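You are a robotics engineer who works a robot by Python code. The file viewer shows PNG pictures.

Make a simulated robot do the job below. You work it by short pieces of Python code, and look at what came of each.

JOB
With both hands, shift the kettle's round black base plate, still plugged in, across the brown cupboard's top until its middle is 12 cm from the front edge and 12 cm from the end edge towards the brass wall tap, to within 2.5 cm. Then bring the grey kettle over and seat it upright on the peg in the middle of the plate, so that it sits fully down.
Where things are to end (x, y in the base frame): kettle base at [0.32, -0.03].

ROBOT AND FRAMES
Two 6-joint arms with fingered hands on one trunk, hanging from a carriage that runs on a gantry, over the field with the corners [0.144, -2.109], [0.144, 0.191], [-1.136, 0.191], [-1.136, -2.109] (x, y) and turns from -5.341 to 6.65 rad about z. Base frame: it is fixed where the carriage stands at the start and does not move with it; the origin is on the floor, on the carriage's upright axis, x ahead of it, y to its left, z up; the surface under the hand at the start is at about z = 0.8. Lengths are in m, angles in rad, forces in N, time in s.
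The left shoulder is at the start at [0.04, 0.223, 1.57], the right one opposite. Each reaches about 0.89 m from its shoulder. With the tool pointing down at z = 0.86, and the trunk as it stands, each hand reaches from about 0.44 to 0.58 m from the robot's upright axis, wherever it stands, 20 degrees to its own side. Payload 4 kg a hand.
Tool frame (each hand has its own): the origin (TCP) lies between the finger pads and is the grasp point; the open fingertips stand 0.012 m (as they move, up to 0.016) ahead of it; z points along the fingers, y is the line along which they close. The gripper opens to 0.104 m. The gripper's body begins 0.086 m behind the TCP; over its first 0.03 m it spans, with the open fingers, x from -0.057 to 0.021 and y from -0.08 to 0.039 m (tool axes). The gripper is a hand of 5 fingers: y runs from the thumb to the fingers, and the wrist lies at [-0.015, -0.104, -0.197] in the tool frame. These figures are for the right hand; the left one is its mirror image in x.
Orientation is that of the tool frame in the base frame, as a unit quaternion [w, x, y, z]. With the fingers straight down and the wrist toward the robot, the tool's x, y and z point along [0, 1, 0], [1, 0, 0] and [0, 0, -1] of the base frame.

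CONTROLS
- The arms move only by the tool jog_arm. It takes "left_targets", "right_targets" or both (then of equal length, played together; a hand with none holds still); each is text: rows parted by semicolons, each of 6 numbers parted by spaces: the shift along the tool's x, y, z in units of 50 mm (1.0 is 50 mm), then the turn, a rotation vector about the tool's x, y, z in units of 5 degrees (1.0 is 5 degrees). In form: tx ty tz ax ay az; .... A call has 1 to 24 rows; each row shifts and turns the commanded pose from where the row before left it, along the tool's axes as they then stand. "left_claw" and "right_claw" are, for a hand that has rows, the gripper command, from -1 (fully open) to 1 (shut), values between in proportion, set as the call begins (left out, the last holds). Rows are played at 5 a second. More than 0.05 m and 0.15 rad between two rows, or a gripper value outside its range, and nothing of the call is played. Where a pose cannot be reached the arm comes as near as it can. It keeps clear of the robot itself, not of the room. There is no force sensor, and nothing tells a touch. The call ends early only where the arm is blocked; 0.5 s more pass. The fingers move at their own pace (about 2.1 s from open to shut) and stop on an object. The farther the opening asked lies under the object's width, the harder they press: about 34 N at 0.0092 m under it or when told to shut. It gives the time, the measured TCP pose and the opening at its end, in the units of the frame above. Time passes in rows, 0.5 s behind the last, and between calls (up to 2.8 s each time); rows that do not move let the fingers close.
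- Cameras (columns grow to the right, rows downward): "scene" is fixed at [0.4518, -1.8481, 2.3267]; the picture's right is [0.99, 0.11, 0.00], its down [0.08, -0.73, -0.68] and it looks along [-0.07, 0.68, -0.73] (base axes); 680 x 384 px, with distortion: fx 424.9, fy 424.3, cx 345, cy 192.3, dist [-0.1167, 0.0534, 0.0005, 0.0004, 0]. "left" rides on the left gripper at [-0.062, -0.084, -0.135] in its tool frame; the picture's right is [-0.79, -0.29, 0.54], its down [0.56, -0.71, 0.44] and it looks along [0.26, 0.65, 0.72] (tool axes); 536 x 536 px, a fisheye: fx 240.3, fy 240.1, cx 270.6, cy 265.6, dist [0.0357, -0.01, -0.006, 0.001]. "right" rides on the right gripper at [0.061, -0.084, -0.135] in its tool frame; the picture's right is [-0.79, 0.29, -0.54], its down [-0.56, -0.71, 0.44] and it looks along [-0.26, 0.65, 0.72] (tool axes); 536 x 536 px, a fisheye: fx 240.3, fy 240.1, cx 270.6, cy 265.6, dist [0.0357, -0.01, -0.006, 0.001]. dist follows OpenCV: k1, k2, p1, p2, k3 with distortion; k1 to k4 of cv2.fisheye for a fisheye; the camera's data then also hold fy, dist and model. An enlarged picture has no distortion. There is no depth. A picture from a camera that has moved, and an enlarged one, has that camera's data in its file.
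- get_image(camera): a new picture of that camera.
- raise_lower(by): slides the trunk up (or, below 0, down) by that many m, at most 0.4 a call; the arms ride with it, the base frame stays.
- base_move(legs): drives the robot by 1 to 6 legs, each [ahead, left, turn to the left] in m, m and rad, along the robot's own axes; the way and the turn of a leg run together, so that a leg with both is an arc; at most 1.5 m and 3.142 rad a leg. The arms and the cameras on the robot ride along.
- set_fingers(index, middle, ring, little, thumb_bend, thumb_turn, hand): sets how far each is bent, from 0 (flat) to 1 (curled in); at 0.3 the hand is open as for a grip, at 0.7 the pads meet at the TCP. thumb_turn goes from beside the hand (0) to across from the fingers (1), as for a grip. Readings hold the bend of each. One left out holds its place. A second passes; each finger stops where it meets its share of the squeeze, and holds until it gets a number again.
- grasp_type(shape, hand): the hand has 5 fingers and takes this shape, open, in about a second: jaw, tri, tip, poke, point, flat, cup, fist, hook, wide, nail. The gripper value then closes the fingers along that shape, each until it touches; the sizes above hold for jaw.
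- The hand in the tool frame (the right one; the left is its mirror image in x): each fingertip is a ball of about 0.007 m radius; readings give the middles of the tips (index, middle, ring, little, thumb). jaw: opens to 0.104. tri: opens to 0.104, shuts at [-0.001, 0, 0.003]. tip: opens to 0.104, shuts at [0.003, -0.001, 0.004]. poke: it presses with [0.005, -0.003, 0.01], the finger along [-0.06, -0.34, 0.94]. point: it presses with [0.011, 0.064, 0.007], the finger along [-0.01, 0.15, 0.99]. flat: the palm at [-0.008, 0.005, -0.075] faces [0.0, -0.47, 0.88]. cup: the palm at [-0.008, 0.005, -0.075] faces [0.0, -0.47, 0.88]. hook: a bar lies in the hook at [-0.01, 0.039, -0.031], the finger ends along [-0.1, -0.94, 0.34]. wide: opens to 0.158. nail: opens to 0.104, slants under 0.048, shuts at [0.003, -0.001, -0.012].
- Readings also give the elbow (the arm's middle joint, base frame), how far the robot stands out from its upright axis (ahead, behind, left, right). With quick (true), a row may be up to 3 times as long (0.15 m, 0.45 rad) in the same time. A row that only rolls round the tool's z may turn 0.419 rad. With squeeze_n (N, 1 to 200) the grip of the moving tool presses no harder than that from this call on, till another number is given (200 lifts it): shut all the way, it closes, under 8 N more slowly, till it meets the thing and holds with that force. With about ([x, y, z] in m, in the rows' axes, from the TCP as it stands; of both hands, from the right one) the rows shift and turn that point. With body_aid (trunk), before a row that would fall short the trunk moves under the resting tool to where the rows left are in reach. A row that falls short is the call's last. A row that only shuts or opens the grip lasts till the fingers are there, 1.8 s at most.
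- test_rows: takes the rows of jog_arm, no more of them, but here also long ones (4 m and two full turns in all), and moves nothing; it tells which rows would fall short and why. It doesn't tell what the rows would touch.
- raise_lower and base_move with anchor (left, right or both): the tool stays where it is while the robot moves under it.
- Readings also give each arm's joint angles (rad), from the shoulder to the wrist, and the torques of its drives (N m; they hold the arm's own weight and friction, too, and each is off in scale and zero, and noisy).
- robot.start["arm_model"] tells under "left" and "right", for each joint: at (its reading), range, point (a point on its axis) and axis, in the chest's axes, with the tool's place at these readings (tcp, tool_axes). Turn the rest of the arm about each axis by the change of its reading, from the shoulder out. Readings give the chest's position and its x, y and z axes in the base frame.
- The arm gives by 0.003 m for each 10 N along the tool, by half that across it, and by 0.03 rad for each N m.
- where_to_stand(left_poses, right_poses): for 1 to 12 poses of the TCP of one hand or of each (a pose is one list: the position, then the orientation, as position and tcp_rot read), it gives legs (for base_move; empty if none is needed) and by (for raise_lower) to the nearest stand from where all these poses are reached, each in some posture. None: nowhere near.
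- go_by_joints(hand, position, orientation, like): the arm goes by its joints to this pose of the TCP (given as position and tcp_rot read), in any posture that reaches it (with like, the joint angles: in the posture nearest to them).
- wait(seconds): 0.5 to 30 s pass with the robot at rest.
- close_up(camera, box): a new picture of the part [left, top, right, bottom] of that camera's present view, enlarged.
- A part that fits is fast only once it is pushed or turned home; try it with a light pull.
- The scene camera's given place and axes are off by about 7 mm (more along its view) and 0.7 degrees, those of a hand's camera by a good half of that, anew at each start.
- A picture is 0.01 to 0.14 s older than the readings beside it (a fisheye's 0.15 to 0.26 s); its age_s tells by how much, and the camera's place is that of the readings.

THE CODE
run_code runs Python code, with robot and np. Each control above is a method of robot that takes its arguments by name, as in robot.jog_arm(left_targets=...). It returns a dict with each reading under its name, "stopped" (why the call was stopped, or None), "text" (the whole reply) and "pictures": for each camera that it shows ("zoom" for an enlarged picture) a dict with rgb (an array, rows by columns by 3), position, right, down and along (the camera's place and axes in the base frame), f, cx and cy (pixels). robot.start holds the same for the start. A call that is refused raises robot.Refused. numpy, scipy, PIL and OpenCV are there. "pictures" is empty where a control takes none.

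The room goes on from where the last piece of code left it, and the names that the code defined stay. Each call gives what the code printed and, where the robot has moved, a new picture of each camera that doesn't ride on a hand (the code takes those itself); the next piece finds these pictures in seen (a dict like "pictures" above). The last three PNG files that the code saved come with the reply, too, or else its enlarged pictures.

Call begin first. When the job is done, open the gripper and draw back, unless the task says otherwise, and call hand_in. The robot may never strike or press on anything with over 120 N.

Request:
begin()

```text
The code runs in /workdir/runs/start0.
t: 0.0
left_position: [0.4872, 0.3867, 1.0757]
left_tcp_rot: [0.0, 0.707, 0.707, 0.0]
left_grip_width: 0.1033
left_shape: jaw
left_bend: [0.3, 0.3, 0.3, 0.3, 0.3, 0.98]
left_fingertips: [[-0.0112, 0.0577, 0.0027], [0.0102, 0.0592, 0.0037], [0.03, 0.059, 0.0004], [0.0548, 0.0557, -0.0185], [-0.0002, -0.0593, 0.0019]]
left_joint angles: [-0.003, 0.37, 0.0, 1.744, 0.332, -1.084, 0.072]
left_joint torques: [9.28, 6.69, 0.01, 6.63, -0.85, 0.83, -0.06]
left_elbow: [0.0674, 0.3476, 1.2459]
right_position: [0.3322, -0.5059, 1.0759]
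right_tcp_rot: [0.0, 0.707, 0.707, 0.0]
right_grip_width: 0.1039
right_shape: jaw
right_bend: [0.3, 0.3, 0.3, 0.3, 0.3, 0.98]
right_fingertips: [[0.0108, 0.0577, 0.0028], [-0.0106, 0.0584, 0.0037], [-0.0315, 0.0592, -0.0003], [-0.055, 0.0549, -0.0179], [-0.0002, -0.0593, 0.0022]]
right_joint angles: [-0.759, 1.103, 0.0, 1.871, 0.386, -0.401, 0.74]
right_joint torques: [2.47, 9.93, -0.07, 3.23, -0.9, 0.54, 0.06]
right_elbow: [-0.0442, -0.5299, 1.4354]
trunk travel left (down, up): [-0.743, 0.057]
robot x, y, heading: [0.0037, -0.0004, 0.0]
stands out: [0.563, 0.117, 0.449, 0.605]
chest position: [-0.0011, 0.0001, 1.5705]
chest axes: [[1.0, 0.0, 0.0], [0.0, 1.0, 0.0], [0.0, 0.0, 1.0]]
at 0 s; pictures: scene
```

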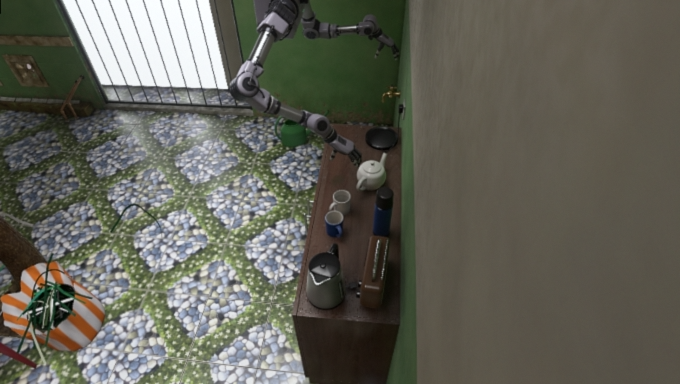

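```python
from PIL import Image
import json
print(robot.start.keys())
print(json.dumps(robot.start['arm_model']))
def sv(p,name):
    Image.fromarray(np.asarray(p['rgb']).astype('uint8')).save(name)
r=robot.close_up(camera='scene',box=[300,80,430,210]); z1=r['pictures']['zoom']; sv(z1,'a.png'); print({k:v for k,v in z1.items() if k!='rgb'}, z1['rgb'].shape)
r=robot.close_up(camera='scene',box=[280,190,420,330]); z2=r['pictures']['zoom']; sv(z2,'b.png')
r=robot.get_image(camera='right'); pr=r['pictures']['right']
r=robot.get_image(camera='left'); pl=r['pictures']['left']
Image.fromarray(np.hstack([pl['rgb'],pr['rgb']]).astype('uint8')).save('c.png')
print({k:v for k,v in pl.items() if k!='rgb'})
```

```text
dict_keys(['stopped', 'text', 't', 'left_position', 'left_tcp_rot', 'left_grip_width', 'left_shape', 'left_bend', 'left_fingertips', 'left_joint angles', 'left_joint torques', 'left_elbow', 'right_position', 'right_tcp_rot', 'right_grip_width', 'right_shape', 'right_bend', 'right_fingertips', 'right_joint angles', 'right_joint torques', 'right_elbow', 'trunk travel left (down, up)', 'robot x, y, heading', 'stands out', 'chest position', 'chest axes', 'pictures', 'arm_model'])
{"left": {"at": [-0.00332, 0.36966, 0.0, 1.74411, 0.33109, -1.0842, 0.07156], "range": [[-1.15192, 2.96706], [-0.40143, 2.56563], [0.0, 0.0], [0.03491, 2.51327], [-2.86234, 2.86234], [-2.00713, 2.00713], [-3.00197, 3.00197]], "point": [[0.04, 0.1524, 0.0], [0.04, 0.223, 0.0], [0.0397, 0.2603, -0.0962], [0.0692, 0.3473, -0.321], [0.1718, 0.3519, -0.3332], [0.3823, 0.4012, -0.2974], [0.4154, 0.4013, -0.3413]], "axis": [[0.0, -1.0, 0.0], [1.0, 0.0, -0.0032], [0.0, 0.0, 0.0], [-0.0012, -0.9325, -0.3612], [-0.9855, 0.0623, -0.1576], [-0.0562, -0.9975, -0.0428], [-0.6022, -0.0003, 0.7983]], "slides": [false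, false, false, false, false, false, false], "tcp": [0.4868, 0.3863, -0.4946], "tool_axes": [[-0.0008, 1.0, -0.0002], [1.0, 0.0008, 0.0005], [0.0005, -0.0002, -1.0]]}, "right": {"at": [-0.75957, 1.10322, 0.0, 1.87187, 0.38624, -0.4023, 0.73967], "range": [[-1.15192, 2.96706], [-0.40143, 2.56563], [0.0, 0.0], [0.03491, 2.51327], [-2.86234, 2.86234], [-2.00713, 2.00713], [-3.00197, 3.00197]], "point": [[0.04, -0.1523, 0.0], [0.04, -0.223, 0.0], [0.008, -0.3151, -0.0337], [-0.0449, -0.5302, -0.1333], [0.0302, -0.5298, -0.2043], [0.2287, -0.5205, -0.2968], [0.2618, -0.5204, -0.3407]], "axis": [[0.0, -1.0, 0.0], [-0.7251, 0.0, 0.6886], [0.0, 0.0, 0.0], [0.6147, -0.4507, 0.6473], [0.7845, 0.2647, -0.5608], [0.5387, -0.7387, 0.4051], [0.6017, 0.0009, -0.7987]], "slides": [false, false, false, false, false, false, false], "tcp": [0.3331, -0.5053, -0.494], "tool_axes": [[-0.0006, 1.0, 0.0007], [1.0, 0.0006, -0.0001], [-0.0001, 0.0007, -1.0]]}}
{'position': array([ 0.4518, -1.8481,  2.3267]), 'right': array([0.9944, 0.1059, 0.    ]), 'down': array([ 0.0773, -0.7252, -0.6842]), 'along': array([-0.0725,  0.6803, -0.7293]), 'f': 1241.5, 'cx': 280.6, 'cy': 332.7, 'age_s': 0.099} (385, 680, 3)
{'position': array([0.4032, 0.325 , 1.2109]), 'right': array([-0.2874, -0.79  , -0.5416]), 'down': array([-0.7054,  0.5571, -0.4383]), 'along': array([ 0.648 ,  0.2561, -0.7173]), 'f': 240.3, 'cx': 270.6, 'cy': 265.6, 'fy': 240.1, 'dist': array([ 0.0357, -0.01  , -0.006 ,  0.001 ]), 'model': 'fisheye', 'age_s': 0.169}
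at 0 s; pictures: a.png, b.png, c.png
```

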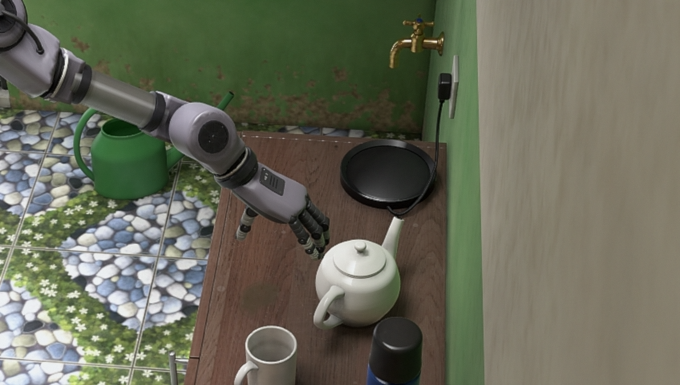

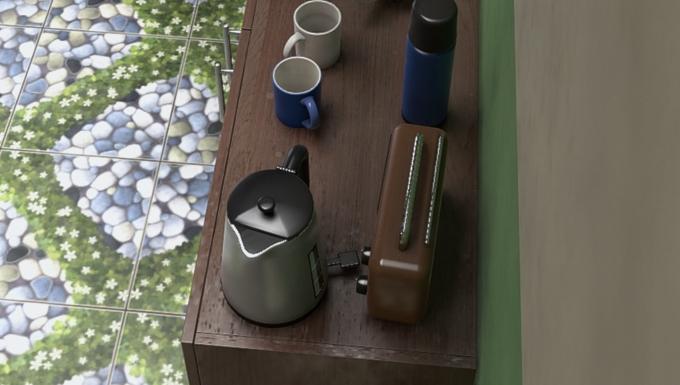

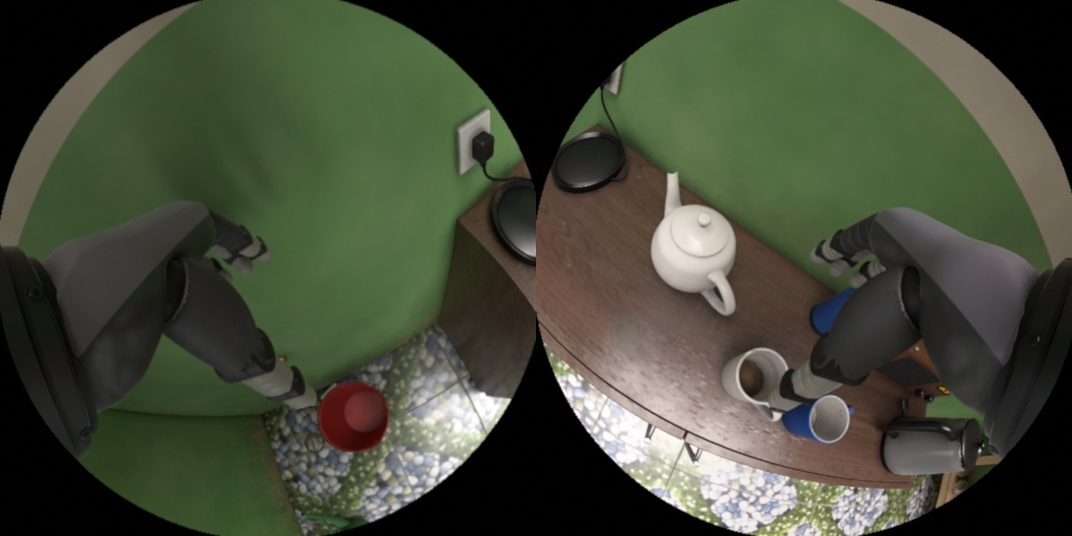

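```python
import cv2
from scipy.spatial.transform import Rotation as R
def ray(p,u,v):
    if p.get('model')=='fisheye':
        K=np.array([[p['f'],0,p['cx']],[0,p['fy'],p['cy']],[0,0,1]])
        x=(u-p['cx'])/p['f']; y=(v-p['cy'])/p['fy']
        td=np.hypot(x,y); k=p['dist']; th=td
        for _ in range(20):
            th=th-(th*(1+k[0]*th**2+k[1]*th**4+k[2]*th**6+k[3]*th**8)-td)/(1+3*k[0]*th**2+5*k[1]*th**4+7*k[2]*th**6+9*k[3]*th**8)
        d=np.array([np.sin(th)*x/max(td,1e-9),np.sin(th)*y/max(td,1e-9),np.cos(th)])
    elif 'dist' in p and p['dist'] is not None:
        K=np.array([[p['f'],0,p['cx']],[0,p.get('fy',p['f']),p['cy']],[0,0,1]])
        x,y=cv2.undistortPoints(np.array([[[u,v]]],float),K,np.array(p['dist'],float))[0,0]
        d=np.array([x,y,1])
    else:
        d=np.array([(u-p['cx'])/p['f'],(v-p['cy'])/p['f'],1])
    d=d[0]*np.array(p['right'])+d[1]*np.array(p['down'])+d[2]*np.array(p['along'])
    return np.array(p['position']),d/np.linalg.norm(d)
def onz(p,u,v,z):
    o,d=ray(p,u,v); return o+d*(z-o[2])/d[2]
def proj(p,X):
    X=np.atleast_2d(X)-np.array(p['position'])
    c=np.stack([X@p['right'],X@p['down'],X@p['along']],1)
    if p.get('model')=='fisheye':
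        r=np.hypot(c[:,0],c[:,1]); th=np.arctan2(r,c[:,2]); k=p['dist']
        td=th*(1+k[0]*th**2+k[1]*th**4+k[2]*th**6+k[3]*th**8)
        return np.stack([p['cx']+p['f']*td*c[:,0]/r,p['cy']+p['fy']*td*c[:,1]/r],1)
    x=c[:,0]/c[:,2]; y=c[:,1]/c[:,2]
    if 'dist' in p and p['dist'] is not None:
        k1,k2,p1,p2,k3=p['dist']; r2=x*x+y*y; s=1+k1*r2+k2*r2**2+k3*r2**3
        x,y=x*s+2*p1*x*y+p2*(r2+2*x*x),y*s+p1*(r2+2*y*y)+2*p2*x*y
    return np.stack([p['cx']+p['f']*x,p['cy']+p.get('fy',p['f'])*y],1)
def tri(obs):
    A=np.zeros((3,3));b=np.zeros(3)
    for p,u,v in obs:
        o,d=ray(p,u,v); M=np.eye(3)-np.outer(d,d); A+=M;b+=M@o
    X=np.linalg.solve(A,b)
    res=[np.linalg.norm(np.cross(X-ray(p,u,v)[0],ray(p,u,v)[1])) for p,u,v in obs]
    return X.round(4),np.round(res,4)
def zoom(cam,box): return robot.close_up(camera=cam,box=list(box))['pictures']['zoom']
def pic(cam): return robot.get_image(camera=cam)['pictures'][cam]
z3=zoom('scene',[350,105,415,160]); sv(z3,'a.png')
z4=zoom('right',[5,105,125,225]); sv(z4,'b.png')
z5=zoom('right',[330,380,470,500]); sv(z5,'c.png')
for n,(u,v) in dict(fl=(237,133),fr=(446,142),plate=(388,172),teap=(358,295)).items(): print(n,onz(z1,u,v,0.8))
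for n,(u,v) in dict(nl=(183,343),nr=(476,370),k=(275,285)).items(): print(n,onz(z2,u,v,0.8))
```

```text
fl [0.15630352 0.10755526 0.8       ]
fr [0.56945997 0.12276091 0.8       ]
plate [0.46018262 0.01836282 0.8       ]
teap [ 0.42410587 -0.32053646  0.8       ]
nl [ 0.16640841 -1.10151691  0.8       ]
nr [ 0.58325736 -1.09812696  0.8       ]
k [ 0.28445737 -0.99588769  0.8       ]
at 0 s; pictures: a.png, b.png, c.png
```

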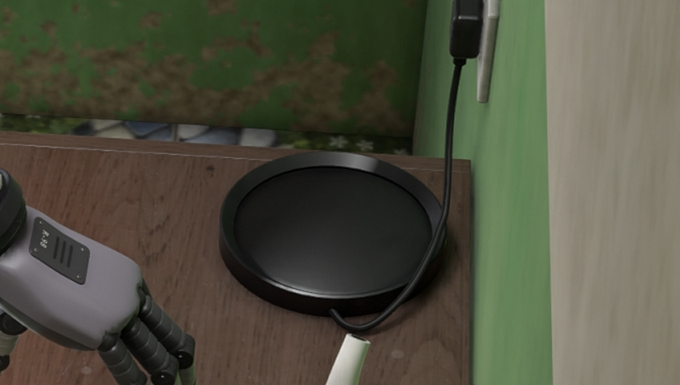

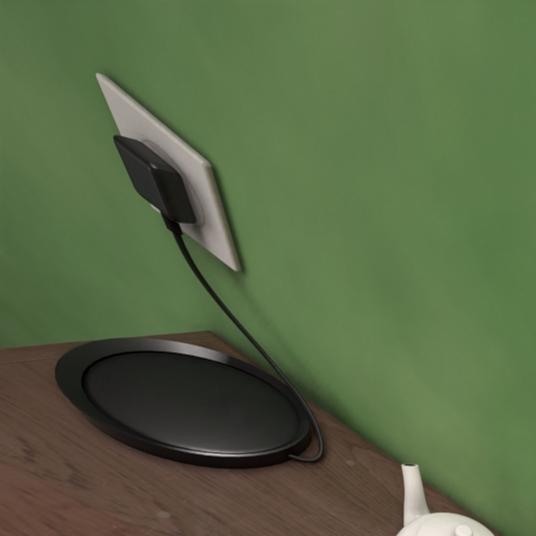

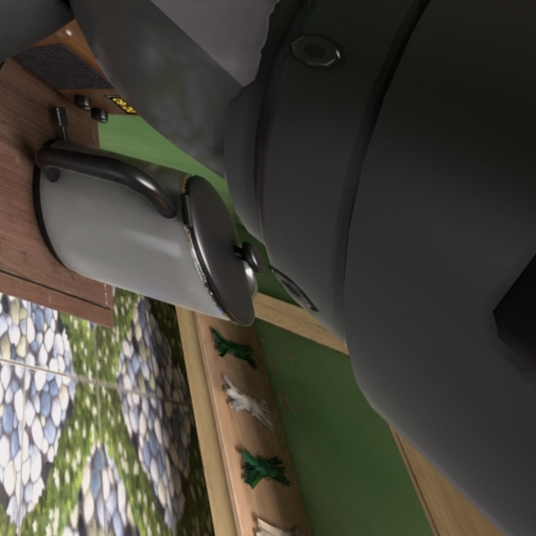

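```python
z6=zoom('left',[420,150,536,280]); sv(z6,'a.png')
z7=zoom('right',[10,125,100,205]); 
g=(255*(z7['rgb']/255.)**0.5).astype('uint8'); Image.fromarray(g).save('b.png')
z8=zoom('right',[0,130,260,390]); sv(z8,'c.png')
```

```text
at 0 s; pictures: a.png, b.png, c.png
```

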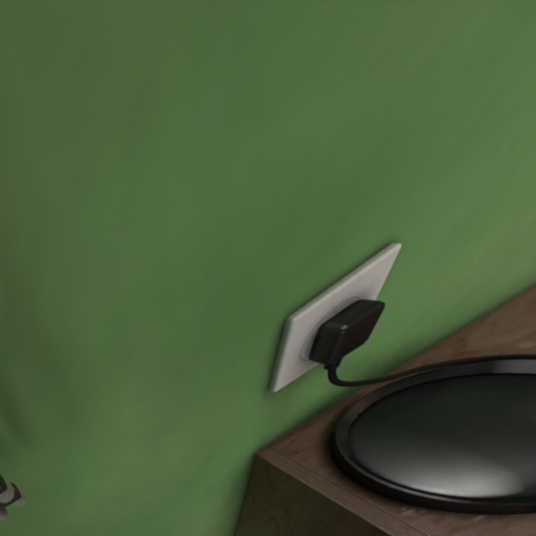

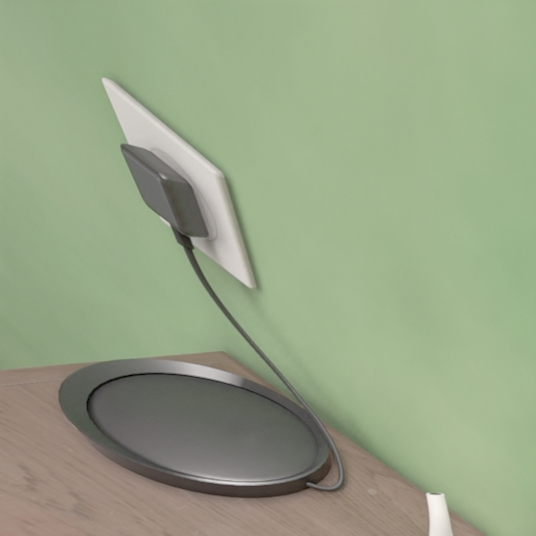

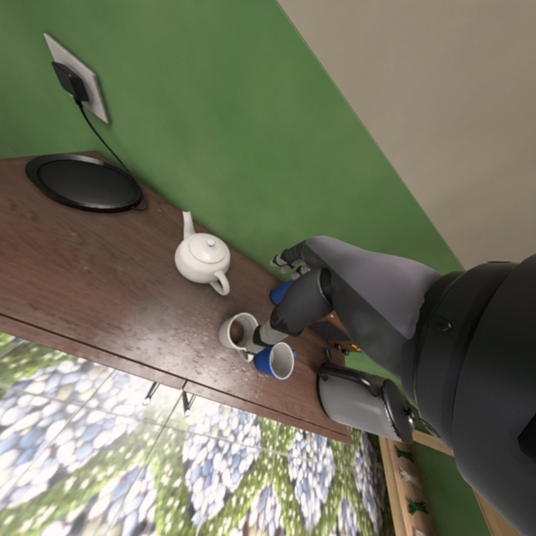

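```python
print('corner',tri([(z6,257,454),(z7,222,351)]), tri([(z6,257,454),(z7,222,351),(z3,471,160)]))
print('plug cord exit',tri([(z6,331,374),(z7,188,247)]), tri([(z6,331,374),(z7,188,247),(z3,459,66)]))
print('socket low near',tri([(z7,256,288),(z3,488,102)]))
for z in (0.78,0.8,0.82):
  print(z,'corner',onz(z6,257,454,z),onz(z7,222,351,z),onz(z3,471,160,z))
def fitc(P):
    P=np.array(P)[:,:2]; A=np.c_[2*P,np.ones(len(P))]; s=np.linalg.lstsq(A,(P**2).sum(1),rcond=None)[0]
    r=np.sqrt(s[2]+s[0]**2+s[1]**2); return s[:2].round(4),round(r,4),(np.linalg.norm(P-s[:2],axis=1)-r).round(4)
for z in (0.81,0.82,0.83):
    print(z,fitc([onz(z7,u,v,z) for u,v in [(59,395),(100,363),(150,359),(230,371),(300,408),(329,450),(300,477),(240,483),(160,468),(90,433)]]))
    print(z,fitc([onz(z3,u,v,z) for u,v in [(220,220),(250,172),(330,151),(400,166),(445,225),(410,280),(330,298),(260,278)]]))
```

```text
corner (array([0.6025, 0.087 , 0.7954]), array([0.0033, 0.0033])) (array([0.5869, 0.0902, 0.8105]), array([0.0084, 0.0189, 0.0203]))
plug cord exit (array([0.5819, 0.0488, 0.9187]), array([0.0057, 0.0057])) (array([0.5672, 0.0541, 0.9299]), array([0.0079, 0.0198, 0.021 ]))
socket low near (array([ 0.5708, -0.0289,  0.9555]), array([0.0127, 0.0127]))
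0.78 corner [0.60618281 0.07975376 0.78      ] [0.61996884 0.10839923 0.78      ] [0.57212967 0.14568379 0.78      ]
0.8 corner [0.59676146 0.09113673 0.8       ] [0.60275569 0.08266107 0.8       ] [0.57057372 0.11990266 0.8       ]
0.82 corner [0.58734012 0.10251971 0.82      ] [0.58554254 0.0569229  0.82      ] [0.56901776 0.09412152 0.82      ]
0.81 (array([ 0.502, -0.022]), np.float64(0.092), array([ 0.0011, -0.0007, -0.0007,  0.0033, -0.0033,  0.0001,  0.0011,
        0.0007, -0.0003, -0.0015]))
0.81 (array([0.4598, 0.0142]), np.float64(0.0923), array([-0.0009, -0.0008,  0.0004,  0.0018, -0.0018, -0.0008,  0.0014,
        0.0006]))
0.82 (array([ 0.4957, -0.0326]), np.float64(0.0897), array([ 0.001 , -0.0006, -0.0006,  0.0032, -0.0032,  0.0001,  0.0011,
        0.0007, -0.0003, -0.0014]))
0.82 (array([0.4597, 0.0019]), np.float64(0.0917), array([-0.0009, -0.0008,  0.0004,  0.0018, -0.0017, -0.0008,  0.0014,
        0.0006]))
0.83 (array([ 0.4894, -0.0432]), np.float64(0.0874), array([ 0.001 , -0.0006, -0.0006,  0.0031, -0.0031,  0.0001,  0.001 ,
        0.0007, -0.0003, -0.0014]))
0.83 (array([ 0.4597, -0.0104]), np.float64(0.0911), array([-0.0009, -0.0008,  0.0004,  0.0018, -0.0017, -0.0008,  0.0014,
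        0.0006]))
at 0 s; pictures: none, as the robot has not moved
```

```python
S=dict(robot.start)
def upd(r):
    global S
    for k,v in r.items():
        if k not in('pictures',): S[k]=v
    return r
def q2R(q): return R.from_quat([q[1],q[2],q[3],q[0]])
def R2q(r):
    q=r.as_quat(); return [q[3],q[0],q[1],q[2]]
def pose(h): return np.array(S[h+'_position'],float),q2R(S[h+'_tcp_rot'])
DOWN=R.from_matrix(np.array([[0,1,0],[1,0,0],[0,0,-1]]).T)
def Rz(d): return R.from_euler('z',d,degrees=True)
def Ry(d): return R.from_euler('y',d,degrees=True)
def Rx(d): return R.from_euler('x',d,degrees=True)
def interp(p0,r0,p1,r1,n):
    rv=(r0.inv()*r1).as_rotvec()
    return [(p0+(p1-p0)*i/n, r0*R.from_rotvec(rv*i/n)) for i in range(1,n+1)]
def rows_from(p,r,path):
    out=[]
    for p1,r1 in path:
        t=r.inv().apply(p1-p)/0.05; a=np.degrees((r.inv()*r1).as_rotvec())/5
        out.append(' '.join('%.4f'%x for x in [*t,*a])); p,r=p1,r1
    return '; '.join(out)
def nsteps(p0,r0,p1,r1,st,ast): return max(1,int(np.ceil(np.linalg.norm(p1-p0)/st)),int(np.ceil((r0.inv()*r1).magnitude()/ast)))
def show(hs=('left','right')):
    for h in hs:
        p,r=pose(h); print(h,p.round(4),'y',r.as_matrix()[:,1].round(3),'z',r.as_matrix()[:,2].round(3),'w',S[h+'_grip_width'],'q',S[h+'_joint angles'],'tq',S[h+'_joint torques'])
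    print('base',S['robot x, y, heading'],'chest',S['chest position'],'stopped',S['stopped'],'t',S['t'])
def move(left=None,right=None,st=0.03,ast=0.1,test=False,quiet=False,**kw):
    T={h:t for h,t in(('left',left),('right',right)) if t is not None}
    T={h:(np.array(t[0],float),t[1] if t[1] is not None else pose(h)[1]) for h,t in T.items()}
    n=max(nsteps(*pose(h),*t,st,ast) for h,t in T.items())
    paths={h:[pose(h)]+interp(*pose(h),*t,n) for h,t in T.items()}
    if test:
        n=min(n,24); paths={h:[pose(h)]+interp(*pose(h),*t,n) for h,t in T.items()}
        r=robot.test_rows(**{h+'_targets':rows_from(*paths[h][0],paths[h][1:]) for h in T}); print(r['text']); return r
    for i in range(0,n,24):
        a={h+'_targets':rows_from(*paths[h][i],paths[h][i+1:i+25]) for h in T}
        r=upd(robot.jog_arm(**a,**kw))
        if r['stopped']: print('STOPPED',r['stopped']); break
    if not quiet: show(T.keys())
    return r
move(left=([0.42,0.16,1.05],DOWN),right=([0.42,-0.22,1.07],DOWN),test=True)
```

```text
left hand would fall short: row 8, 9, 10 (row 8: the arm would meet the robot's body; short by 0.011 m and 0.0 rad; no clear posture reaches the last pose from here; it does with the tool turned by [-0.367, -0.367, 0.0] rad about the base axes; with body_aid the robot looks for a place from which the rows are in reach)
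left fingertips at the last pose, as now bent (base frame): [[0.478, 0.148, 1.046], [0.479, 0.169, 1.045], [0.479, 0.19, 1.049], [0.475, 0.214, 1.067], [0.361, 0.159, 1.047]]
right fingertips at the last pose, as now bent (base frame): [[0.479, -0.208, 1.067], [0.48, -0.229, 1.066], [0.48, -0.25, 1.07], [0.476, -0.274, 1.088], [0.362, -0.219, 1.068]]
at 0 s; pictures: scene
```

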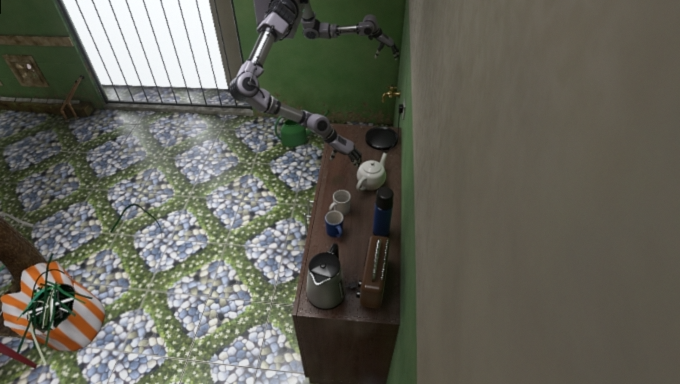

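```python
from scipy.optimize import least_squares
AM=robot.start['arm_model']
def fk(h,q):
    m=AM[h]; Rm=np.eye(3); t=np.zeros(3); pts=[]
    for i in range(7):
        p=np.array(m['point'][i]); pts.append(Rm@p+t)
        a=np.array(m['axis'][i]); 
        if np.linalg.norm(a)<0.5: continue
        Ri=R.from_rotvec(a/np.linalg.norm(a)*(q[i]-m['at'][i])).as_matrix()
        t=Rm@(p-Ri@p)+t; Rm=Rm@Ri
    return Rm@np.array(m['tcp'])+t, R.from_matrix(Rm@np.array(m['tool_axes']).T), np.array(pts)
idx=[0,1,3,4,5,6]
def chest(): return np.array(S['chest position']),R.from_matrix(np.array(S['chest axes']).T)
def ik(h,p,r,q0=None,ch=None):
    c,cr=ch if ch is not None else chest()
    pl=cr.inv().apply(np.array(p)-c); rl=cr.inv()*r
    q0=np.array(S[h+'_joint angles'] if q0 is None else q0,float)
    rg=np.array(AM[h]['range'])[idx]
    def f(x):
        q=np.zeros(7); q[idx]=x; a,b,_=fk(h,q); return np.r_[a-pl,0.2*(b.inv()*rl).as_rotvec()]
    s=least_squares(f,np.clip(q0[idx],rg[:,0]+1e-4,rg[:,1]-1e-4),bounds=(rg[:,0],rg[:,1]))
    q=np.zeros(7); q[idx]=s.x
    return q.round(3),round(float(np.linalg.norm(s.fun)),4),(cr.apply(fk(h,q)[2])+c).round(3)
for yaw in (0,30,45,60,90):
    q,e,pts=ik('left',[0.42,0.16,1.05],Rz(-yaw)*DOWN); print(yaw,q,e,pts[3],pts[5])
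move(left=([0.42,0.16,1.05],Rz(-35)*DOWN),right=([0.42,-0.22,1.07],Rz(35)*DOWN),test=True)
```

```text
0 [-0.178 -0.396  0.     1.859 -0.313 -1.018 -0.129] 0.0 [0.012 0.09  1.253] [0.316 0.175 1.247]
30 [-0.12  -0.211  0.     1.91   0.149 -1.246 -0.616] 0.0 [0.029 0.151 1.233] [0.337 0.225 1.247]
45 [-0.069 -0.126  0.     1.891  0.338 -1.37  -0.815] 0.0 [0.045 0.18  1.228] [0.357 0.244 1.247]
60 [-0.006 -0.064  0.     1.844  0.49  -1.5   -1.008] 0.0 [0.067 0.201 1.227] [0.381 0.258 1.247]
90 [ 0.146 -0.024  0.     1.684  0.638 -1.779 -1.415] 0.0 [0.119 0.215 1.235] [0.435 0.264 1.247]
every row is in reach
left fingertips at the last pose, as now bent (base frame): [[0.461, 0.117, 1.046], [0.474, 0.134, 1.045], [0.486, 0.151, 1.049], [0.496, 0.173, 1.067], [0.372, 0.193, 1.047]]
right fingertips at the last pose, as now bent (base frame): [[0.462, -0.177, 1.067], [0.475, -0.194, 1.066], [0.487, -0.211, 1.07], [0.497, -0.233, 1.088], [0.372, -0.253, 1.068]]
at 0 s; pictures: scene
```

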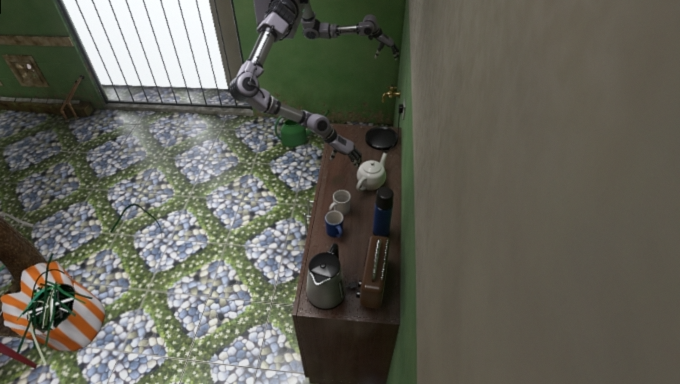

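```python
move(left=([0.42,0.16,1.05],Rz(-35)*DOWN),right=([0.42,-0.22,1.07],Rz(35)*DOWN))
pl=pic('left');pr=pic('right')
Image.fromarray(np.hstack([pl['rgb'],pr['rgb']]).astype('uint8')).save('c.png')
def look(cam,X,half,p=None):
    p=p or pic(cam); u,v=proj(p,X)[0]; W=p['rgb'].shape[1];H=p['rgb'].shape[0]
    u=np.clip(u,half,W-half); v=np.clip(v,half,H-half)
    return zoom(cam,[int(u-half),int(v-half),int(u+half),int(v+half)])
def svg(p,name,g=0.6,s=1.0):
    im=Image.fromarray((255*(p['rgb']/255.)**g).astype('uint8'))
    if s!=1: im=im.resize((int(im.width*s),int(im.height*s)),Image.LANCZOS)
    im.save(name)
zl=look('left',[0.51,-0.03,0.84],80,pl); zr=look('right',[0.51,-0.03,0.84],80,pr); svg(zl,'a.png'); svg(zr,'b.png')
```

```text
left [0.418  0.1584 1.0504] y [ 0.82  -0.572  0.   ] z [ 0.003  0.004 -1.   ] w 0.1037 q [-0.115, -0.192, 0.0, 1.916, 0.206, -1.283, -0.691] tq [7.66, -2.09, 0.01, 6.66, -0.19, 0.59, -0.06]
right [ 0.4199 -0.2191  1.0696] y [ 0.821  0.571 -0.004] z [-0.004 -0.003 -1.   ] w 0.1036 q [-0.112, 0.037, 0.0, 1.984, 0.387, -1.333, -0.581] tq [6.83, 1.13, -0.24, 7.74, -0.29, 0.7, 0.09]
base [0.0037, -0.0004, 0.0] chest [-0.0011, 0.0001, 1.5705] stopped None t 2.6
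at 3 s; pictures: scene, c.png, a.png, b.png
```

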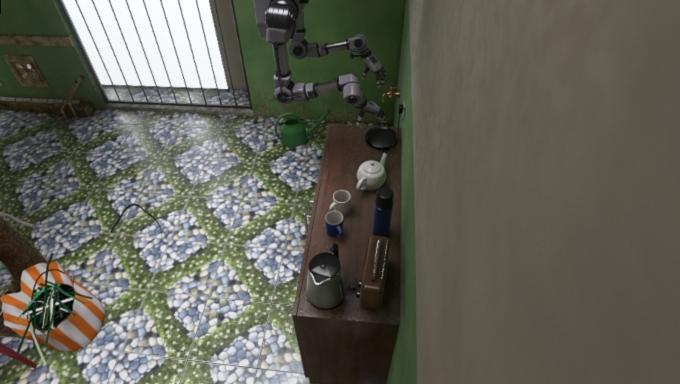

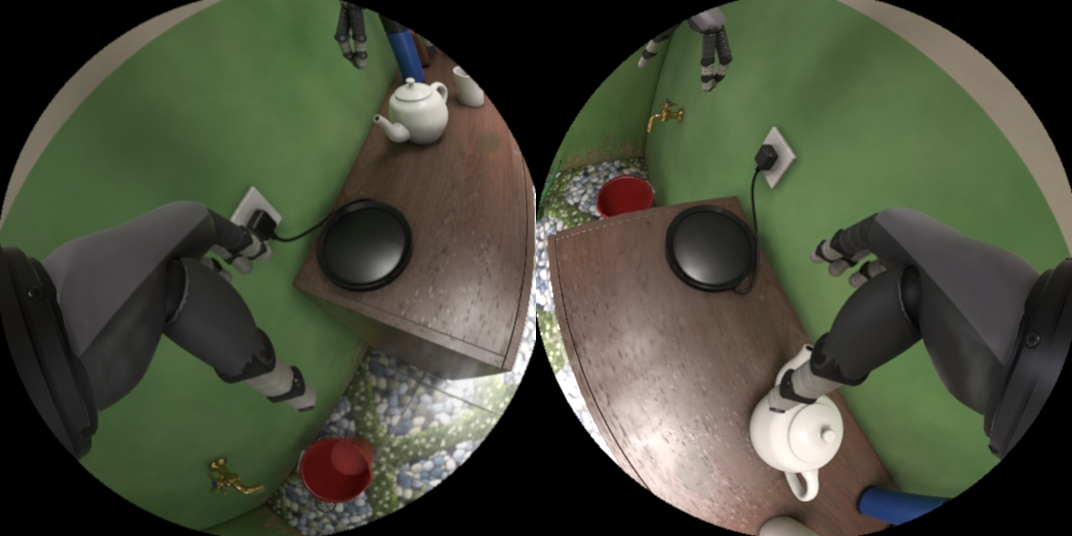

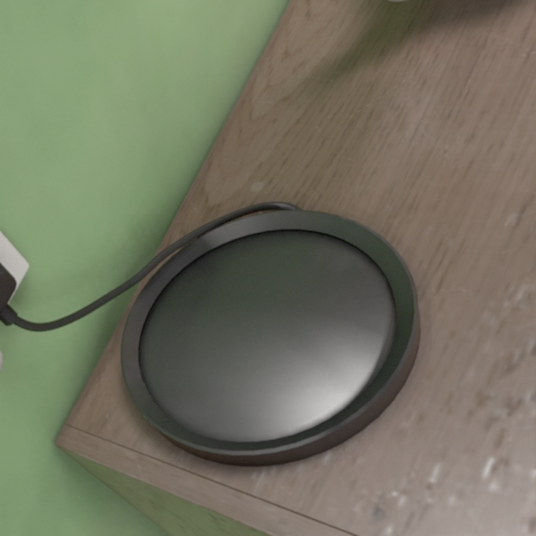

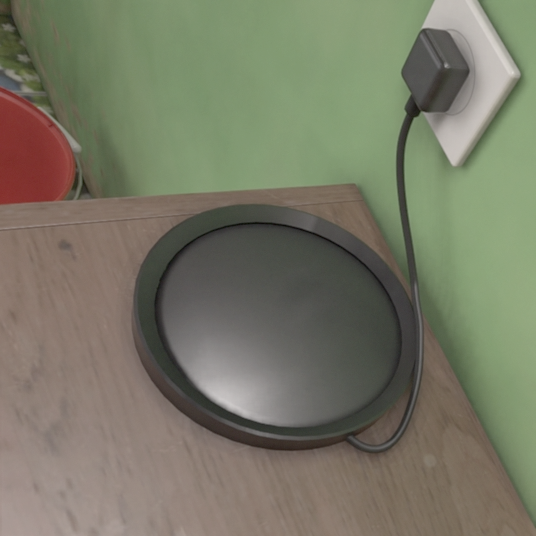

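```python
def fit3(obs,x0):
    def f(x): return np.array([np.linalg.norm(onz(p,u,v,x[2])[:2]-x[:2])-x[3] for p,pts in obs for u,v in pts])
    s=least_squares(f,x0); return s.x.round(4),np.abs(s.fun).max().round(4)
print('rim',fit3([(zl,[(122,350),(300,209),(370,233),(410,280),(416,320),(390,370),(330,424),(250,451),(180,443),(135,400)]),(zr,[(134,300),(150,255),(190,220),(250,204),(310,215),(370,250),(412,305),(385,410),(300,440),(230,424),(170,380)])],[0.5,-0.03,0.82,0.09]))
print('floor',fit3([(zl,[(139,350),(160,297),(220,246),(295,229),(360,250),(394,305),(370,370),(310,425),(245,442),(170,415)]),(zr,[(156,300),(180,248),(255,223),(330,242),(385,290),(402,340),(375,398),(300,428),(220,405)])],[0.5,-0.03,0.82,0.09]))
print('corner',tri([(zl,56,441),(zr,356,184)]))
print('cord start',tri([(zl,17,320),(zr,409,117)]))
print('cord exit',onz(zr,349,438,0.806),'bend',onz(zr,378,449,0.803))
print('front corner',tri([(pl,511,369),(pr,549-536,236)]), onz(pl,511,369,0.8),onz(pr,549-536,236,0.8))
print('tap',tri([(pl,262,487),(pr,649-536,131)]))
print('teapot knob',tri([(pl,410,80),(pr,828-536,436)]),'spout',tri([(pl,377,118),(pr,809-536,347)]))
# cord course
Lp=[(17,320),(35,327),(65,320),(100,303),(135,279),(165,254),(200,230),(240,212),(275,205),(295,208)]
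Rp=np.array([(409,117),(402,140),(400,175),(404,215),(411,265),(417,310),(420,350),(416,390),(404,425),(388,445),(372,449),(358,443),(349,438)],float)
Rd=np.concatenate([np.linspace(Rp[i],Rp[i+1],10) for i in range(len(Rp)-1)])
C=[]
for u,v in Lp:
    b=min((tri([(zl,u,v),(zr,a,c)]) for a,c in Rd),key=lambda t:t[1][0]); print(b); C.append(b[0])
print(np.linalg.norm(np.diff(C,axis=0),axis=1).sum())
```

```text
rim (array([ 0.4987, -0.0288,  0.8146,  0.0914]), np.float64(0.003))
floor (array([ 0.4981, -0.0282,  0.807 ,  0.0805]), np.float64(0.0034))
corner (array([0.6117, 0.0907, 0.7917]), array([0.0025, 0.0025]))
cord start (array([0.5888, 0.05  , 0.9159]), array([0.0018, 0.0018]))
cord exit [ 0.50048807 -0.12260577  0.806     ] bend [ 0.51729097 -0.13640808  0.803     ]
front corner (array([0.1874, 0.0888, 0.793 ]), array([0.0043, 0.0043])) [0.18524884 0.08988145 0.8       ] [0.19400991 0.08246086 0.8       ]
tap (array([0.5012, 0.6111, 0.6031]), array([0.0062, 0.0062]))
teapot knob (array([ 0.4523, -0.376 ,  0.942 ]), array([0.0006, 0.0006])) spout (array([ 0.5162, -0.2684,  0.9105]), array([0.0008, 0.0008]))
(array([0.5904, 0.0488, 0.9115]), array([0.0002, 0.0002]))
(array([0.5907, 0.0435, 0.8942]), array([0.0002, 0.0002]))
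(array([0.5917, 0.0235, 0.8697]), array([0.0003, 0.0003]))
(array([ 0.5937, -0.0073,  0.8425]), array([0.0003, 0.0003]))
(array([ 0.5906, -0.0417,  0.8234]), array([0.0002, 0.0002]))
(array([ 0.5809, -0.0696,  0.8181]), array([0.0001, 0.0001]))
(array([ 0.567 , -0.0977,  0.812 ]), array([0.0001, 0.0001]))
(array([ 0.5482, -0.1223,  0.8038]), array([0.0001, 0.0001]))
(array([ 0.5284, -0.1352,  0.7973]), array([0.0001, 0.0001]))
(array([ 0.5112, -0.131 ,  0.8007]), array([0.0001, 0.0001]))
0.26686167545509915
at 3 s; pictures: none, as the robot has not moved
```

```python
def HR(h,yaw,tilt,pitch=0):
    s=1 if h=='left' else -1
    # tilt: wrist outward ; pitch: wrist back
    return Ry(-pitch)*Rx(-s*tilt)*Rz(-s*yaw)*DOWN
print(HR('left',30,20).as_matrix().round(2))
for bx in (0,-0.08):
  for cz in (1.45,1.35,1.28):
    for yaw,tilt in ((45,0),(60,0),(45,15),(30,25),(45,25)):
        out=[]
        for x in (0.47,0.29):
            q,e,pts=ik('left',[x,0.025,0.82],HR('left',yaw,tilt),ch=(np.array([bx,-0.03,cz]),R.identity()))
            out.append((q[idx].round(2).tolist(),e,pts[3].round(2).tolist()))
        print(bx,cz,yaw,tilt,*out)
```

```text
[[ 0.5   0.87  0.  ]
 [ 0.81 -0.47 -0.34]
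 [-0.3   0.17 -0.94]]
0 1.45 45 0 ([0.12, -0.3, 1.27, 0.19, -0.94, -0.9], 0.0, [0.11, 0.09, 1.13]) ([-0.4, -0.4, 1.75, 0.23, -0.98, -1.12], 0.0069, [-0.05, 0.06, 1.15])
0 1.45 60 0 ([0.19, -0.26, 1.21, 0.34, -1.08, -1.15], 0.0, [0.13, 0.1, 1.13]) ([-0.34, -0.38, 1.74, 0.27, -1.15, -1.31], 0.0, [-0.04, 0.06, 1.14])
0 1.45 45 15 ([0.13, -0.17, 1.25, 0.64, -0.97, -1.0], 0.0, [0.12, 0.14, 1.12]) ([-0.38, -0.24, 1.75, 0.62, -1.01, -1.1], 0.0, [-0.06, 0.11, 1.13])
0 1.45 30 25 ([0.09, -0.14, 1.27, 0.76, -0.85, -0.79], 0.0, [0.1, 0.14, 1.11]) ([-0.42, -0.19, 1.73, 0.77, -0.88, -0.9], 0.0, [-0.07, 0.13, 1.13])
0 1.45 45 25 ([0.16, -0.08, 1.17, 0.95, -0.97, -1.1], 0.0, [0.12, 0.16, 1.12]) ([-0.36, -0.12, 1.69, 0.93, -1.01, -1.14], 0.0, [-0.05, 0.15, 1.12])
0 1.35 45 0 ([0.08, -0.4, 1.62, 0.08, -1.25, -0.86], 0.0, [0.09, 0.06, 1.04]) ([-0.42, -0.4, 2.08, 0.31, -1.32, -1.06], 0.0341, [-0.06, 0.06, 1.05])
0 1.35 60 0 ([0.14, -0.34, 1.58, 0.22, -1.39, -1.06], 0.0, [0.12, 0.08, 1.03]) ([-0.36, -0.4, 2.06, 0.31, -1.47, -1.24], 0.0225, [-0.04, 0.06, 1.04])
0 1.35 45 15 ([0.06, -0.24, 1.64, 0.48, -1.24, -0.81], 0.0, [0.09, 0.11, 1.02]) ([-0.45, -0.38, 2.1, 0.46, -1.29, -1.01], 0.0, [-0.07, 0.07, 1.05])
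0 1.35 30 25 ([0.01, -0.21, 1.66, 0.56, -1.11, -0.56], 0.0, [0.07, 0.12, 1.01]) ([-0.51, -0.31, 2.1, 0.58, -1.13, -0.75], 0.0, [-0.09, 0.09, 1.05])
0 1.35 45 25 ([0.06, -0.13, 1.6, 0.76, -1.2, -0.82], 0.0, [0.09, 0.15, 1.01]) ([-0.45, -0.2, 2.06, 0.76, -1.23, -0.93], 0.0, [-0.08, 0.12, 1.03])
0 1.28 45 0 ([0.12, -0.4, 1.79, 0.11, -1.48, -0.82], 0.0142, [0.11, 0.06, 0.97]) ([-0.4, -0.4, 2.28, 0.34, -1.55, -0.98], 0.0493, [-0.05, 0.06, 0.98])
0 1.28 60 0 ([0.17, -0.4, 1.76, 0.15, -1.59, -1.02], 0.0, [0.12, 0.06, 0.97]) ([-0.33, -0.4, 2.25, 0.36, -1.7, -1.15], 0.0374, [-0.03, 0.06, 0.97])
0 1.28 45 15 ([0.08, -0.29, 1.84, 0.41, -1.43, -0.73], 0.0, [0.1, 0.1, 0.95]) ([-0.44, -0.4, 2.3, 0.46, -1.5, -0.92], 0.0122, [-0.07, 0.06, 0.98])
0 1.28 30 25 ([0.01, -0.26, 1.87, 0.47, -1.29, -0.46], 0.0, [0.08, 0.1, 0.95]) ([-0.51, -0.4, 2.31, 0.51, -1.34, -0.69], 0.004, [-0.09, 0.06, 0.99])
0 1.28 45 25 ([0.06, -0.17, 1.82, 0.68, -1.36, -0.67], 0.0, [0.09, 0.14, 0.94]) ([-0.46, -0.29, 2.28, 0.66, -1.42, -0.83], 0.0, [-0.08, 0.1, 0.97])
-0.08 1.45 45 0 ([0.41, -0.25, 0.88, 0.26, -0.82, -0.88], 0.0, [0.12, 0.11, 1.16]) ([-0.18, -0.38, 1.58, 0.16, -0.98, -1.0], 0.0, [-0.07, 0.07, 1.13])
-0.08 1.45 60 0 ([0.51, -0.21, 0.75, 0.43, -0.93, -1.18], 0.0, [0.15, 0.12, 1.17]) ([-0.11, -0.32, 1.55, 0.28, -1.15, -1.21], 0.0, [-0.05, 0.08, 1.12])
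-0.08 1.45 45 15 ([0.44, -0.13, 0.83, 0.74, -0.86, -1.08], 0.0, [0.13, 0.15, 1.15]) ([-0.17, -0.21, 1.57, 0.6, -1.01, -1.03], 0.0, [-0.07, 0.12, 1.11])
-0.08 1.45 30 25 ([0.39, -0.11, 0.86, 0.86, -0.76, -0.88], 0.0, [0.12, 0.16, 1.14]) ([-0.2, -0.17, 1.57, 0.74, -0.89, -0.82], 0.0, [-0.08, 0.13, 1.11])
-0.08 1.45 45 25 ([0.53, -0.06, 0.62, 1.1, -0.87, -1.29], 0.0, [0.16, 0.17, 1.17]) ([-0.14, -0.1, 1.51, 0.91, -1.01, -1.08], 0.0, [-0.06, 0.16, 1.11])
-0.08 1.35 45 0 ([0.32, -0.32, 1.32, 0.14, -1.16, -0.78], 0.0, [0.09, 0.09, 1.05]) ([-0.19, -0.4, 1.9, 0.2, -1.32, -0.96], 0.0217, [-0.07, 0.06, 1.03])
-0.08 1.35 60 0 ([0.39, -0.26, 1.24, 0.3, -1.29, -1.02], 0.0, [0.12, 0.1, 1.06]) ([-0.14, -0.4, 1.87, 0.22, -1.46, -1.16], 0.0088, [-0.05, 0.06, 1.03])
-0.08 1.35 45 15 ([0.31, -0.18, 1.33, 0.54, -1.16, -0.81], 0.0, [0.09, 0.13, 1.04]) ([-0.22, -0.31, 1.93, 0.45, -1.29, -0.9], 0.0, [-0.08, 0.09, 1.02])
-0.08 1.35 30 25 ([0.25, -0.16, 1.37, 0.6, -1.03, -0.56], 0.0, [0.07, 0.14, 1.03]) ([-0.28, -0.27, 1.94, 0.55, -1.14, -0.64], 0.0, [-0.1, 0.1, 1.02])
-0.08 1.35 45 25 ([0.32, -0.1, 1.28, 0.81, -1.12, -0.85], 0.0, [0.1, 0.16, 1.03]) ([-0.22, -0.17, 1.9, 0.74, -1.23, -0.85], 0.0, [-0.09, 0.13, 1.01])
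-0.08 1.28 45 0 ([0.33, -0.36, 1.51, 0.08, -1.37, -0.75], 0.0, [0.09, 0.07, 0.99]) ([-0.15, -0.4, 2.09, 0.24, -1.56, -0.9], 0.0367, [-0.06, 0.06, 0.96])
-0.08 1.28 60 0 ([0.4, -0.3, 1.45, 0.24, -1.49, -0.95], 0.0, [0.12, 0.09, 0.99]) ([-0.09, -0.4, 2.05, 0.27, -1.69, -1.08], 0.0235, [-0.04, 0.06, 0.96])
-0.08 1.28 45 15 ([0.31, -0.22, 1.54, 0.46, -1.34, -0.7], 0.0, [0.09, 0.12, 0.97]) ([-0.2, -0.4, 2.12, 0.36, -1.5, -0.84], 0.0006, [-0.08, 0.06, 0.96])
-0.08 1.28 30 25 ([0.24, -0.2, 1.59, 0.51, -1.22, -0.43], 0.0, [0.07, 0.12, 0.96]) ([-0.27, -0.36, 2.14, 0.45, -1.35, -0.57], 0.0, [-0.1, 0.07, 0.96])
-0.08 1.28 45 25 ([0.3, -0.13, 1.52, 0.72, -1.28, -0.69], 0.0, [0.09, 0.15, 0.96]) ([-0.22, -0.23, 2.11, 0.66, -1.41, -0.73], 0.0, [-0.08, 0.11, 0.95])
at 3 s; pictures: none, as the robot has not moved
```

```python
RL=HR('left',45,25); RR=HR('right',45,25)
move(left=([0.47,0.09,1.06],RL),right=([0.47,-0.09,1.06],RR),left_claw=1,right_claw=1,squeeze_n=20)
r=upd(robot.base_move(legs=[[-0.04,-0.03,0]])); show()
r=upd(robot.raise_lower(by=-0.10)); show()
print(S['left_fingertips'],S['right_fingertips'],S['left_bend'])
pl=pic('left');pr=pic('right')
Image.fromarray(np.hstack([pl['rgb'],pr['rgb']]).astype('uint8')).save('c.png')
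sv(zoom('scene',[300,60,430,190]),'a.png')
```

```text
left [0.471  0.0907 1.0589] y [ 0.709 -0.638  0.301] z [-0.003 -0.43  -0.903] w 0.0634 q [0.059, -0.03, 0.0, 1.672, 0.848, -1.232, -0.759] tq [10.6, -0.14, 0.17, 7.3, 0.3, 0.42, -0.1]
right [ 0.4697 -0.0878  1.0615] y [0.704 0.641 0.304] z [ 0.004  0.425 -0.905] w 0.0635 q [0.052, -0.04, 0.0, 1.689, 0.84, -1.239, -0.761] tq [10.47, -1.6, -0.12, 7.55, 0.21, 0.34, 0.04]
base [0.0037, -0.0004, 0.0] chest [-0.0011, -0.0, 1.5705] stopped None t 4.2
left [0.4329 0.0628 1.0588] y [ 0.708 -0.638  0.303] z [ 0.    -0.429 -0.903] w 0.0154 q [0.059, -0.03, 0.0, 1.674, 0.848, -1.234, -0.759] tq [10.46, -0.77, 0.05, 6.99, 0.27, 0.49, -0.06]
right [ 0.43   -0.1187  1.0609] y [0.704 0.641 0.306] z [ 0.005  0.427 -0.904] w 0.0157 q [0.052, -0.04, 0.0, 1.689, 0.838, -1.239, -0.759] tq [10.16, -1.18, -0.16, 7.56, 0.27, 0.44, 0.01]
base [-0.0401, -0.0334, 0.004] chest [-0.0388, -0.0313, 1.5704] stopped None t 5.8
left [0.4321 0.0619 0.9597] y [ 0.709 -0.637  0.301] z [ 0.    -0.427 -0.904] w 0.0001 q [0.059, -0.031, 0.0, 1.674, 0.848, -1.234, -0.759] tq [10.7, -0.54, 0.04, 6.85, 0.36, 0.58, -0.12]
right [ 0.4321 -0.1174  0.9611] y [0.704 0.641 0.305] z [ 0.003  0.427 -0.904] w 0.0 q [0.052, -0.04, 0.0, 1.689, 0.838, -1.239, -0.761] tq [10.8, -0.78, 0.11, 7.41, 0.33, 0.53, -0.03]
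base [-0.0402, -0.0335, 0.004] chest [-0.0392, -0.0292, 1.4709] stopped None t 7.8
[[-0.0056, 0.0039, 0.0047], [0.0099, 0.0026, 0.0027], [0.026, 0.0031, -0.0001], [0.0439, 0.0043, -0.0118], [0.0011, -0.0021, 0.0018]] [[0.0067, 0.0048, 0.0031], [-0.0102, 0.0024, 0.0034], [-0.0263, 0.004, -0.0005], [-0.0444, 0.0049, -0.0121], [-0.0008, -0.0027, 0.0022]] [0.7, 0.71, 0.71, 0.71, 0.72, 1.0]
at 8 s; pictures: scene, c.png, a.png
```

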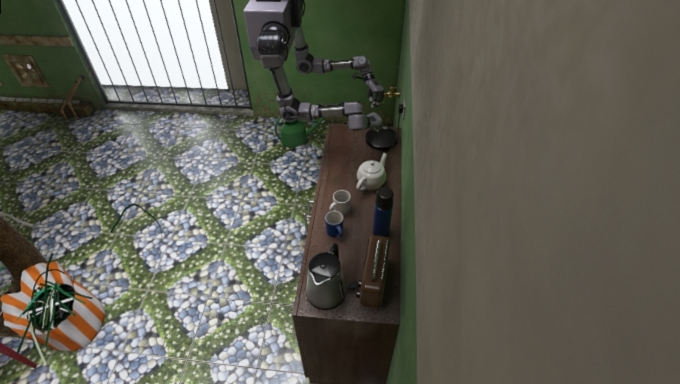

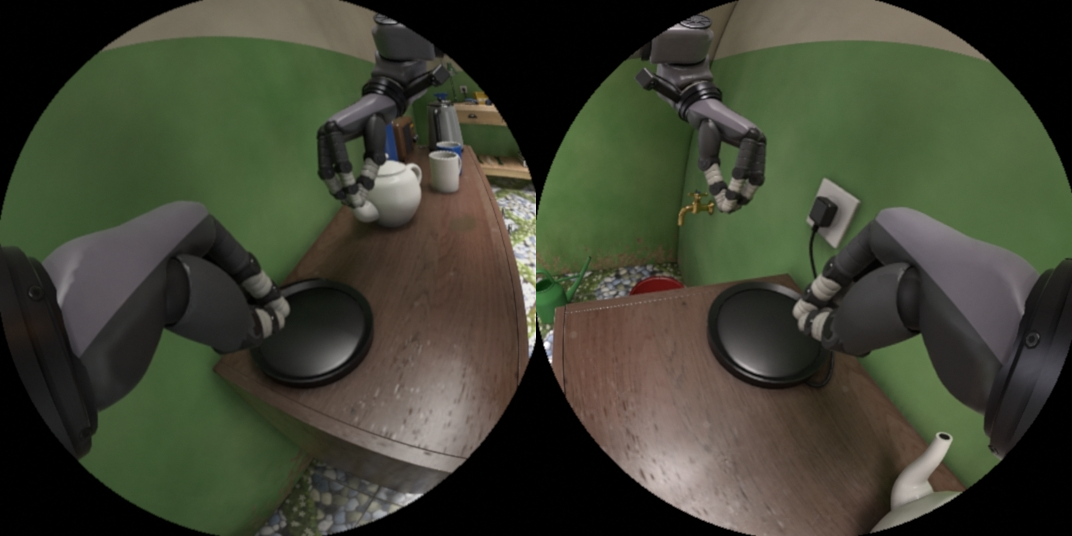

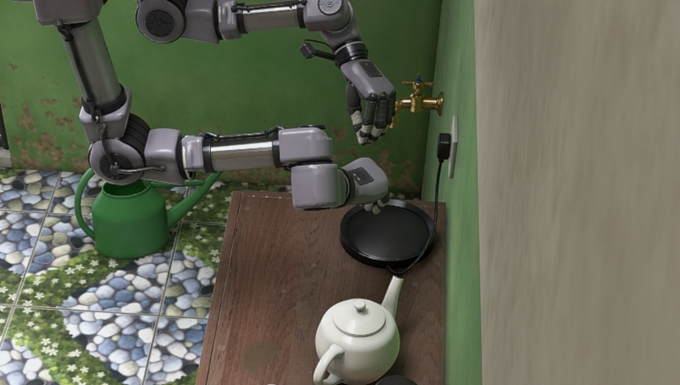

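```python
move(left=([0.473,0.017,0.93],RL),right=([0.473,-0.075,0.93],RR),st=0.015)
move(left=([0.473,0.017,0.865],RL),right=([0.473,-0.075,0.865],RR),st=0.012)
def both(name='c.png',g=0.75):
    global pl,pr
    pl=pic('left');pr=pic('right')
    Image.fromarray((255*(np.hstack([pl['rgb'],pr['rgb']])/255.)**g).astype('uint8')).save(name)
both()
def circ(c,r,z,n=72):
    a=np.linspace(0,2*np.pi,n,endpoint=False); return np.c_[c[0]+r*np.cos(a),c[1]+r*np.sin(a),np.full(n,z)]
def over(p,sets,g=0.6):
    im=np.ascontiguousarray((255*(p['rgb']/255.)**g).astype('uint8'))
    for X,col in sets:
        for u,v in proj(p,X):
            if abs(u)<5000 and abs(v)<5000: cv2.circle(im,(int(round(u)),int(round(v))),1,col,-1)
    return im
zl=look('left',[0.49,-0.03,0.81],110,pl); zr=look('right',[0.49,-0.03,0.81],110,pr)
st_=[(circ([0.4985,-0.0285],0.0914,0.8146),(255,0,0)),(circ([0.4985,-0.0285],0.0805,0.807),(255,255,0))]
Image.fromarray(np.hstack([over(zl,st_),over(zr,st_)])).save('b.png')
sv(zoom('scene',[320,90,430,190]),'a.png')
```

```text
left [0.4731 0.0173 0.9291] y [ 0.709 -0.637  0.301] z [ 0.    -0.427 -0.904] w 0.0001 q [0.199, -0.127, 0.0, 1.4, 0.787, -1.133, -0.853] tq [13.26, -2.47, 0.24, 6.66, 0.38, 0.44, -0.13]
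right [ 0.4698 -0.0759  0.929 ] y [0.704 0.644 0.299] z [ 0.002  0.42  -0.908] w 0.0 q [0.19, -0.131, 0.0, 1.415, 0.777, -1.138, -0.857] tq [12.35, -3.35, 0.01, 7.83, 0.24, 0.44, 0.02]
base [-0.0402, -0.0335, 0.004] chest [-0.0395, -0.0292, 1.4708] stopped None t 9.3
left [0.4736 0.0181 0.865 ] y [ 0.708 -0.642  0.293] z [-0.004 -0.418 -0.908] w 0.0001 q [0.272, -0.096, 0.0, 1.105, 0.906, -0.986, -1.044] tq [13.14, -2.65, 0.16, 6.54, 0.27, 0.16, -0.02]
right [ 0.4737 -0.0773  0.8657] y [0.708 0.639 0.301] z [ 0.006  0.421 -0.907] w 0.0 q [0.269, -0.099, 0.0, 1.11, 0.904, -0.981, -1.045] tq [12.96, -2.78, 0.12, 7.11, 0.25, 0.16, 0.08]
base [-0.0402, -0.0335, 0.004] chest [-0.0394, -0.0293, 1.4708] stopped None t 11.0
at 11 s; pictures: scene, c.png, b.png, a.png
```

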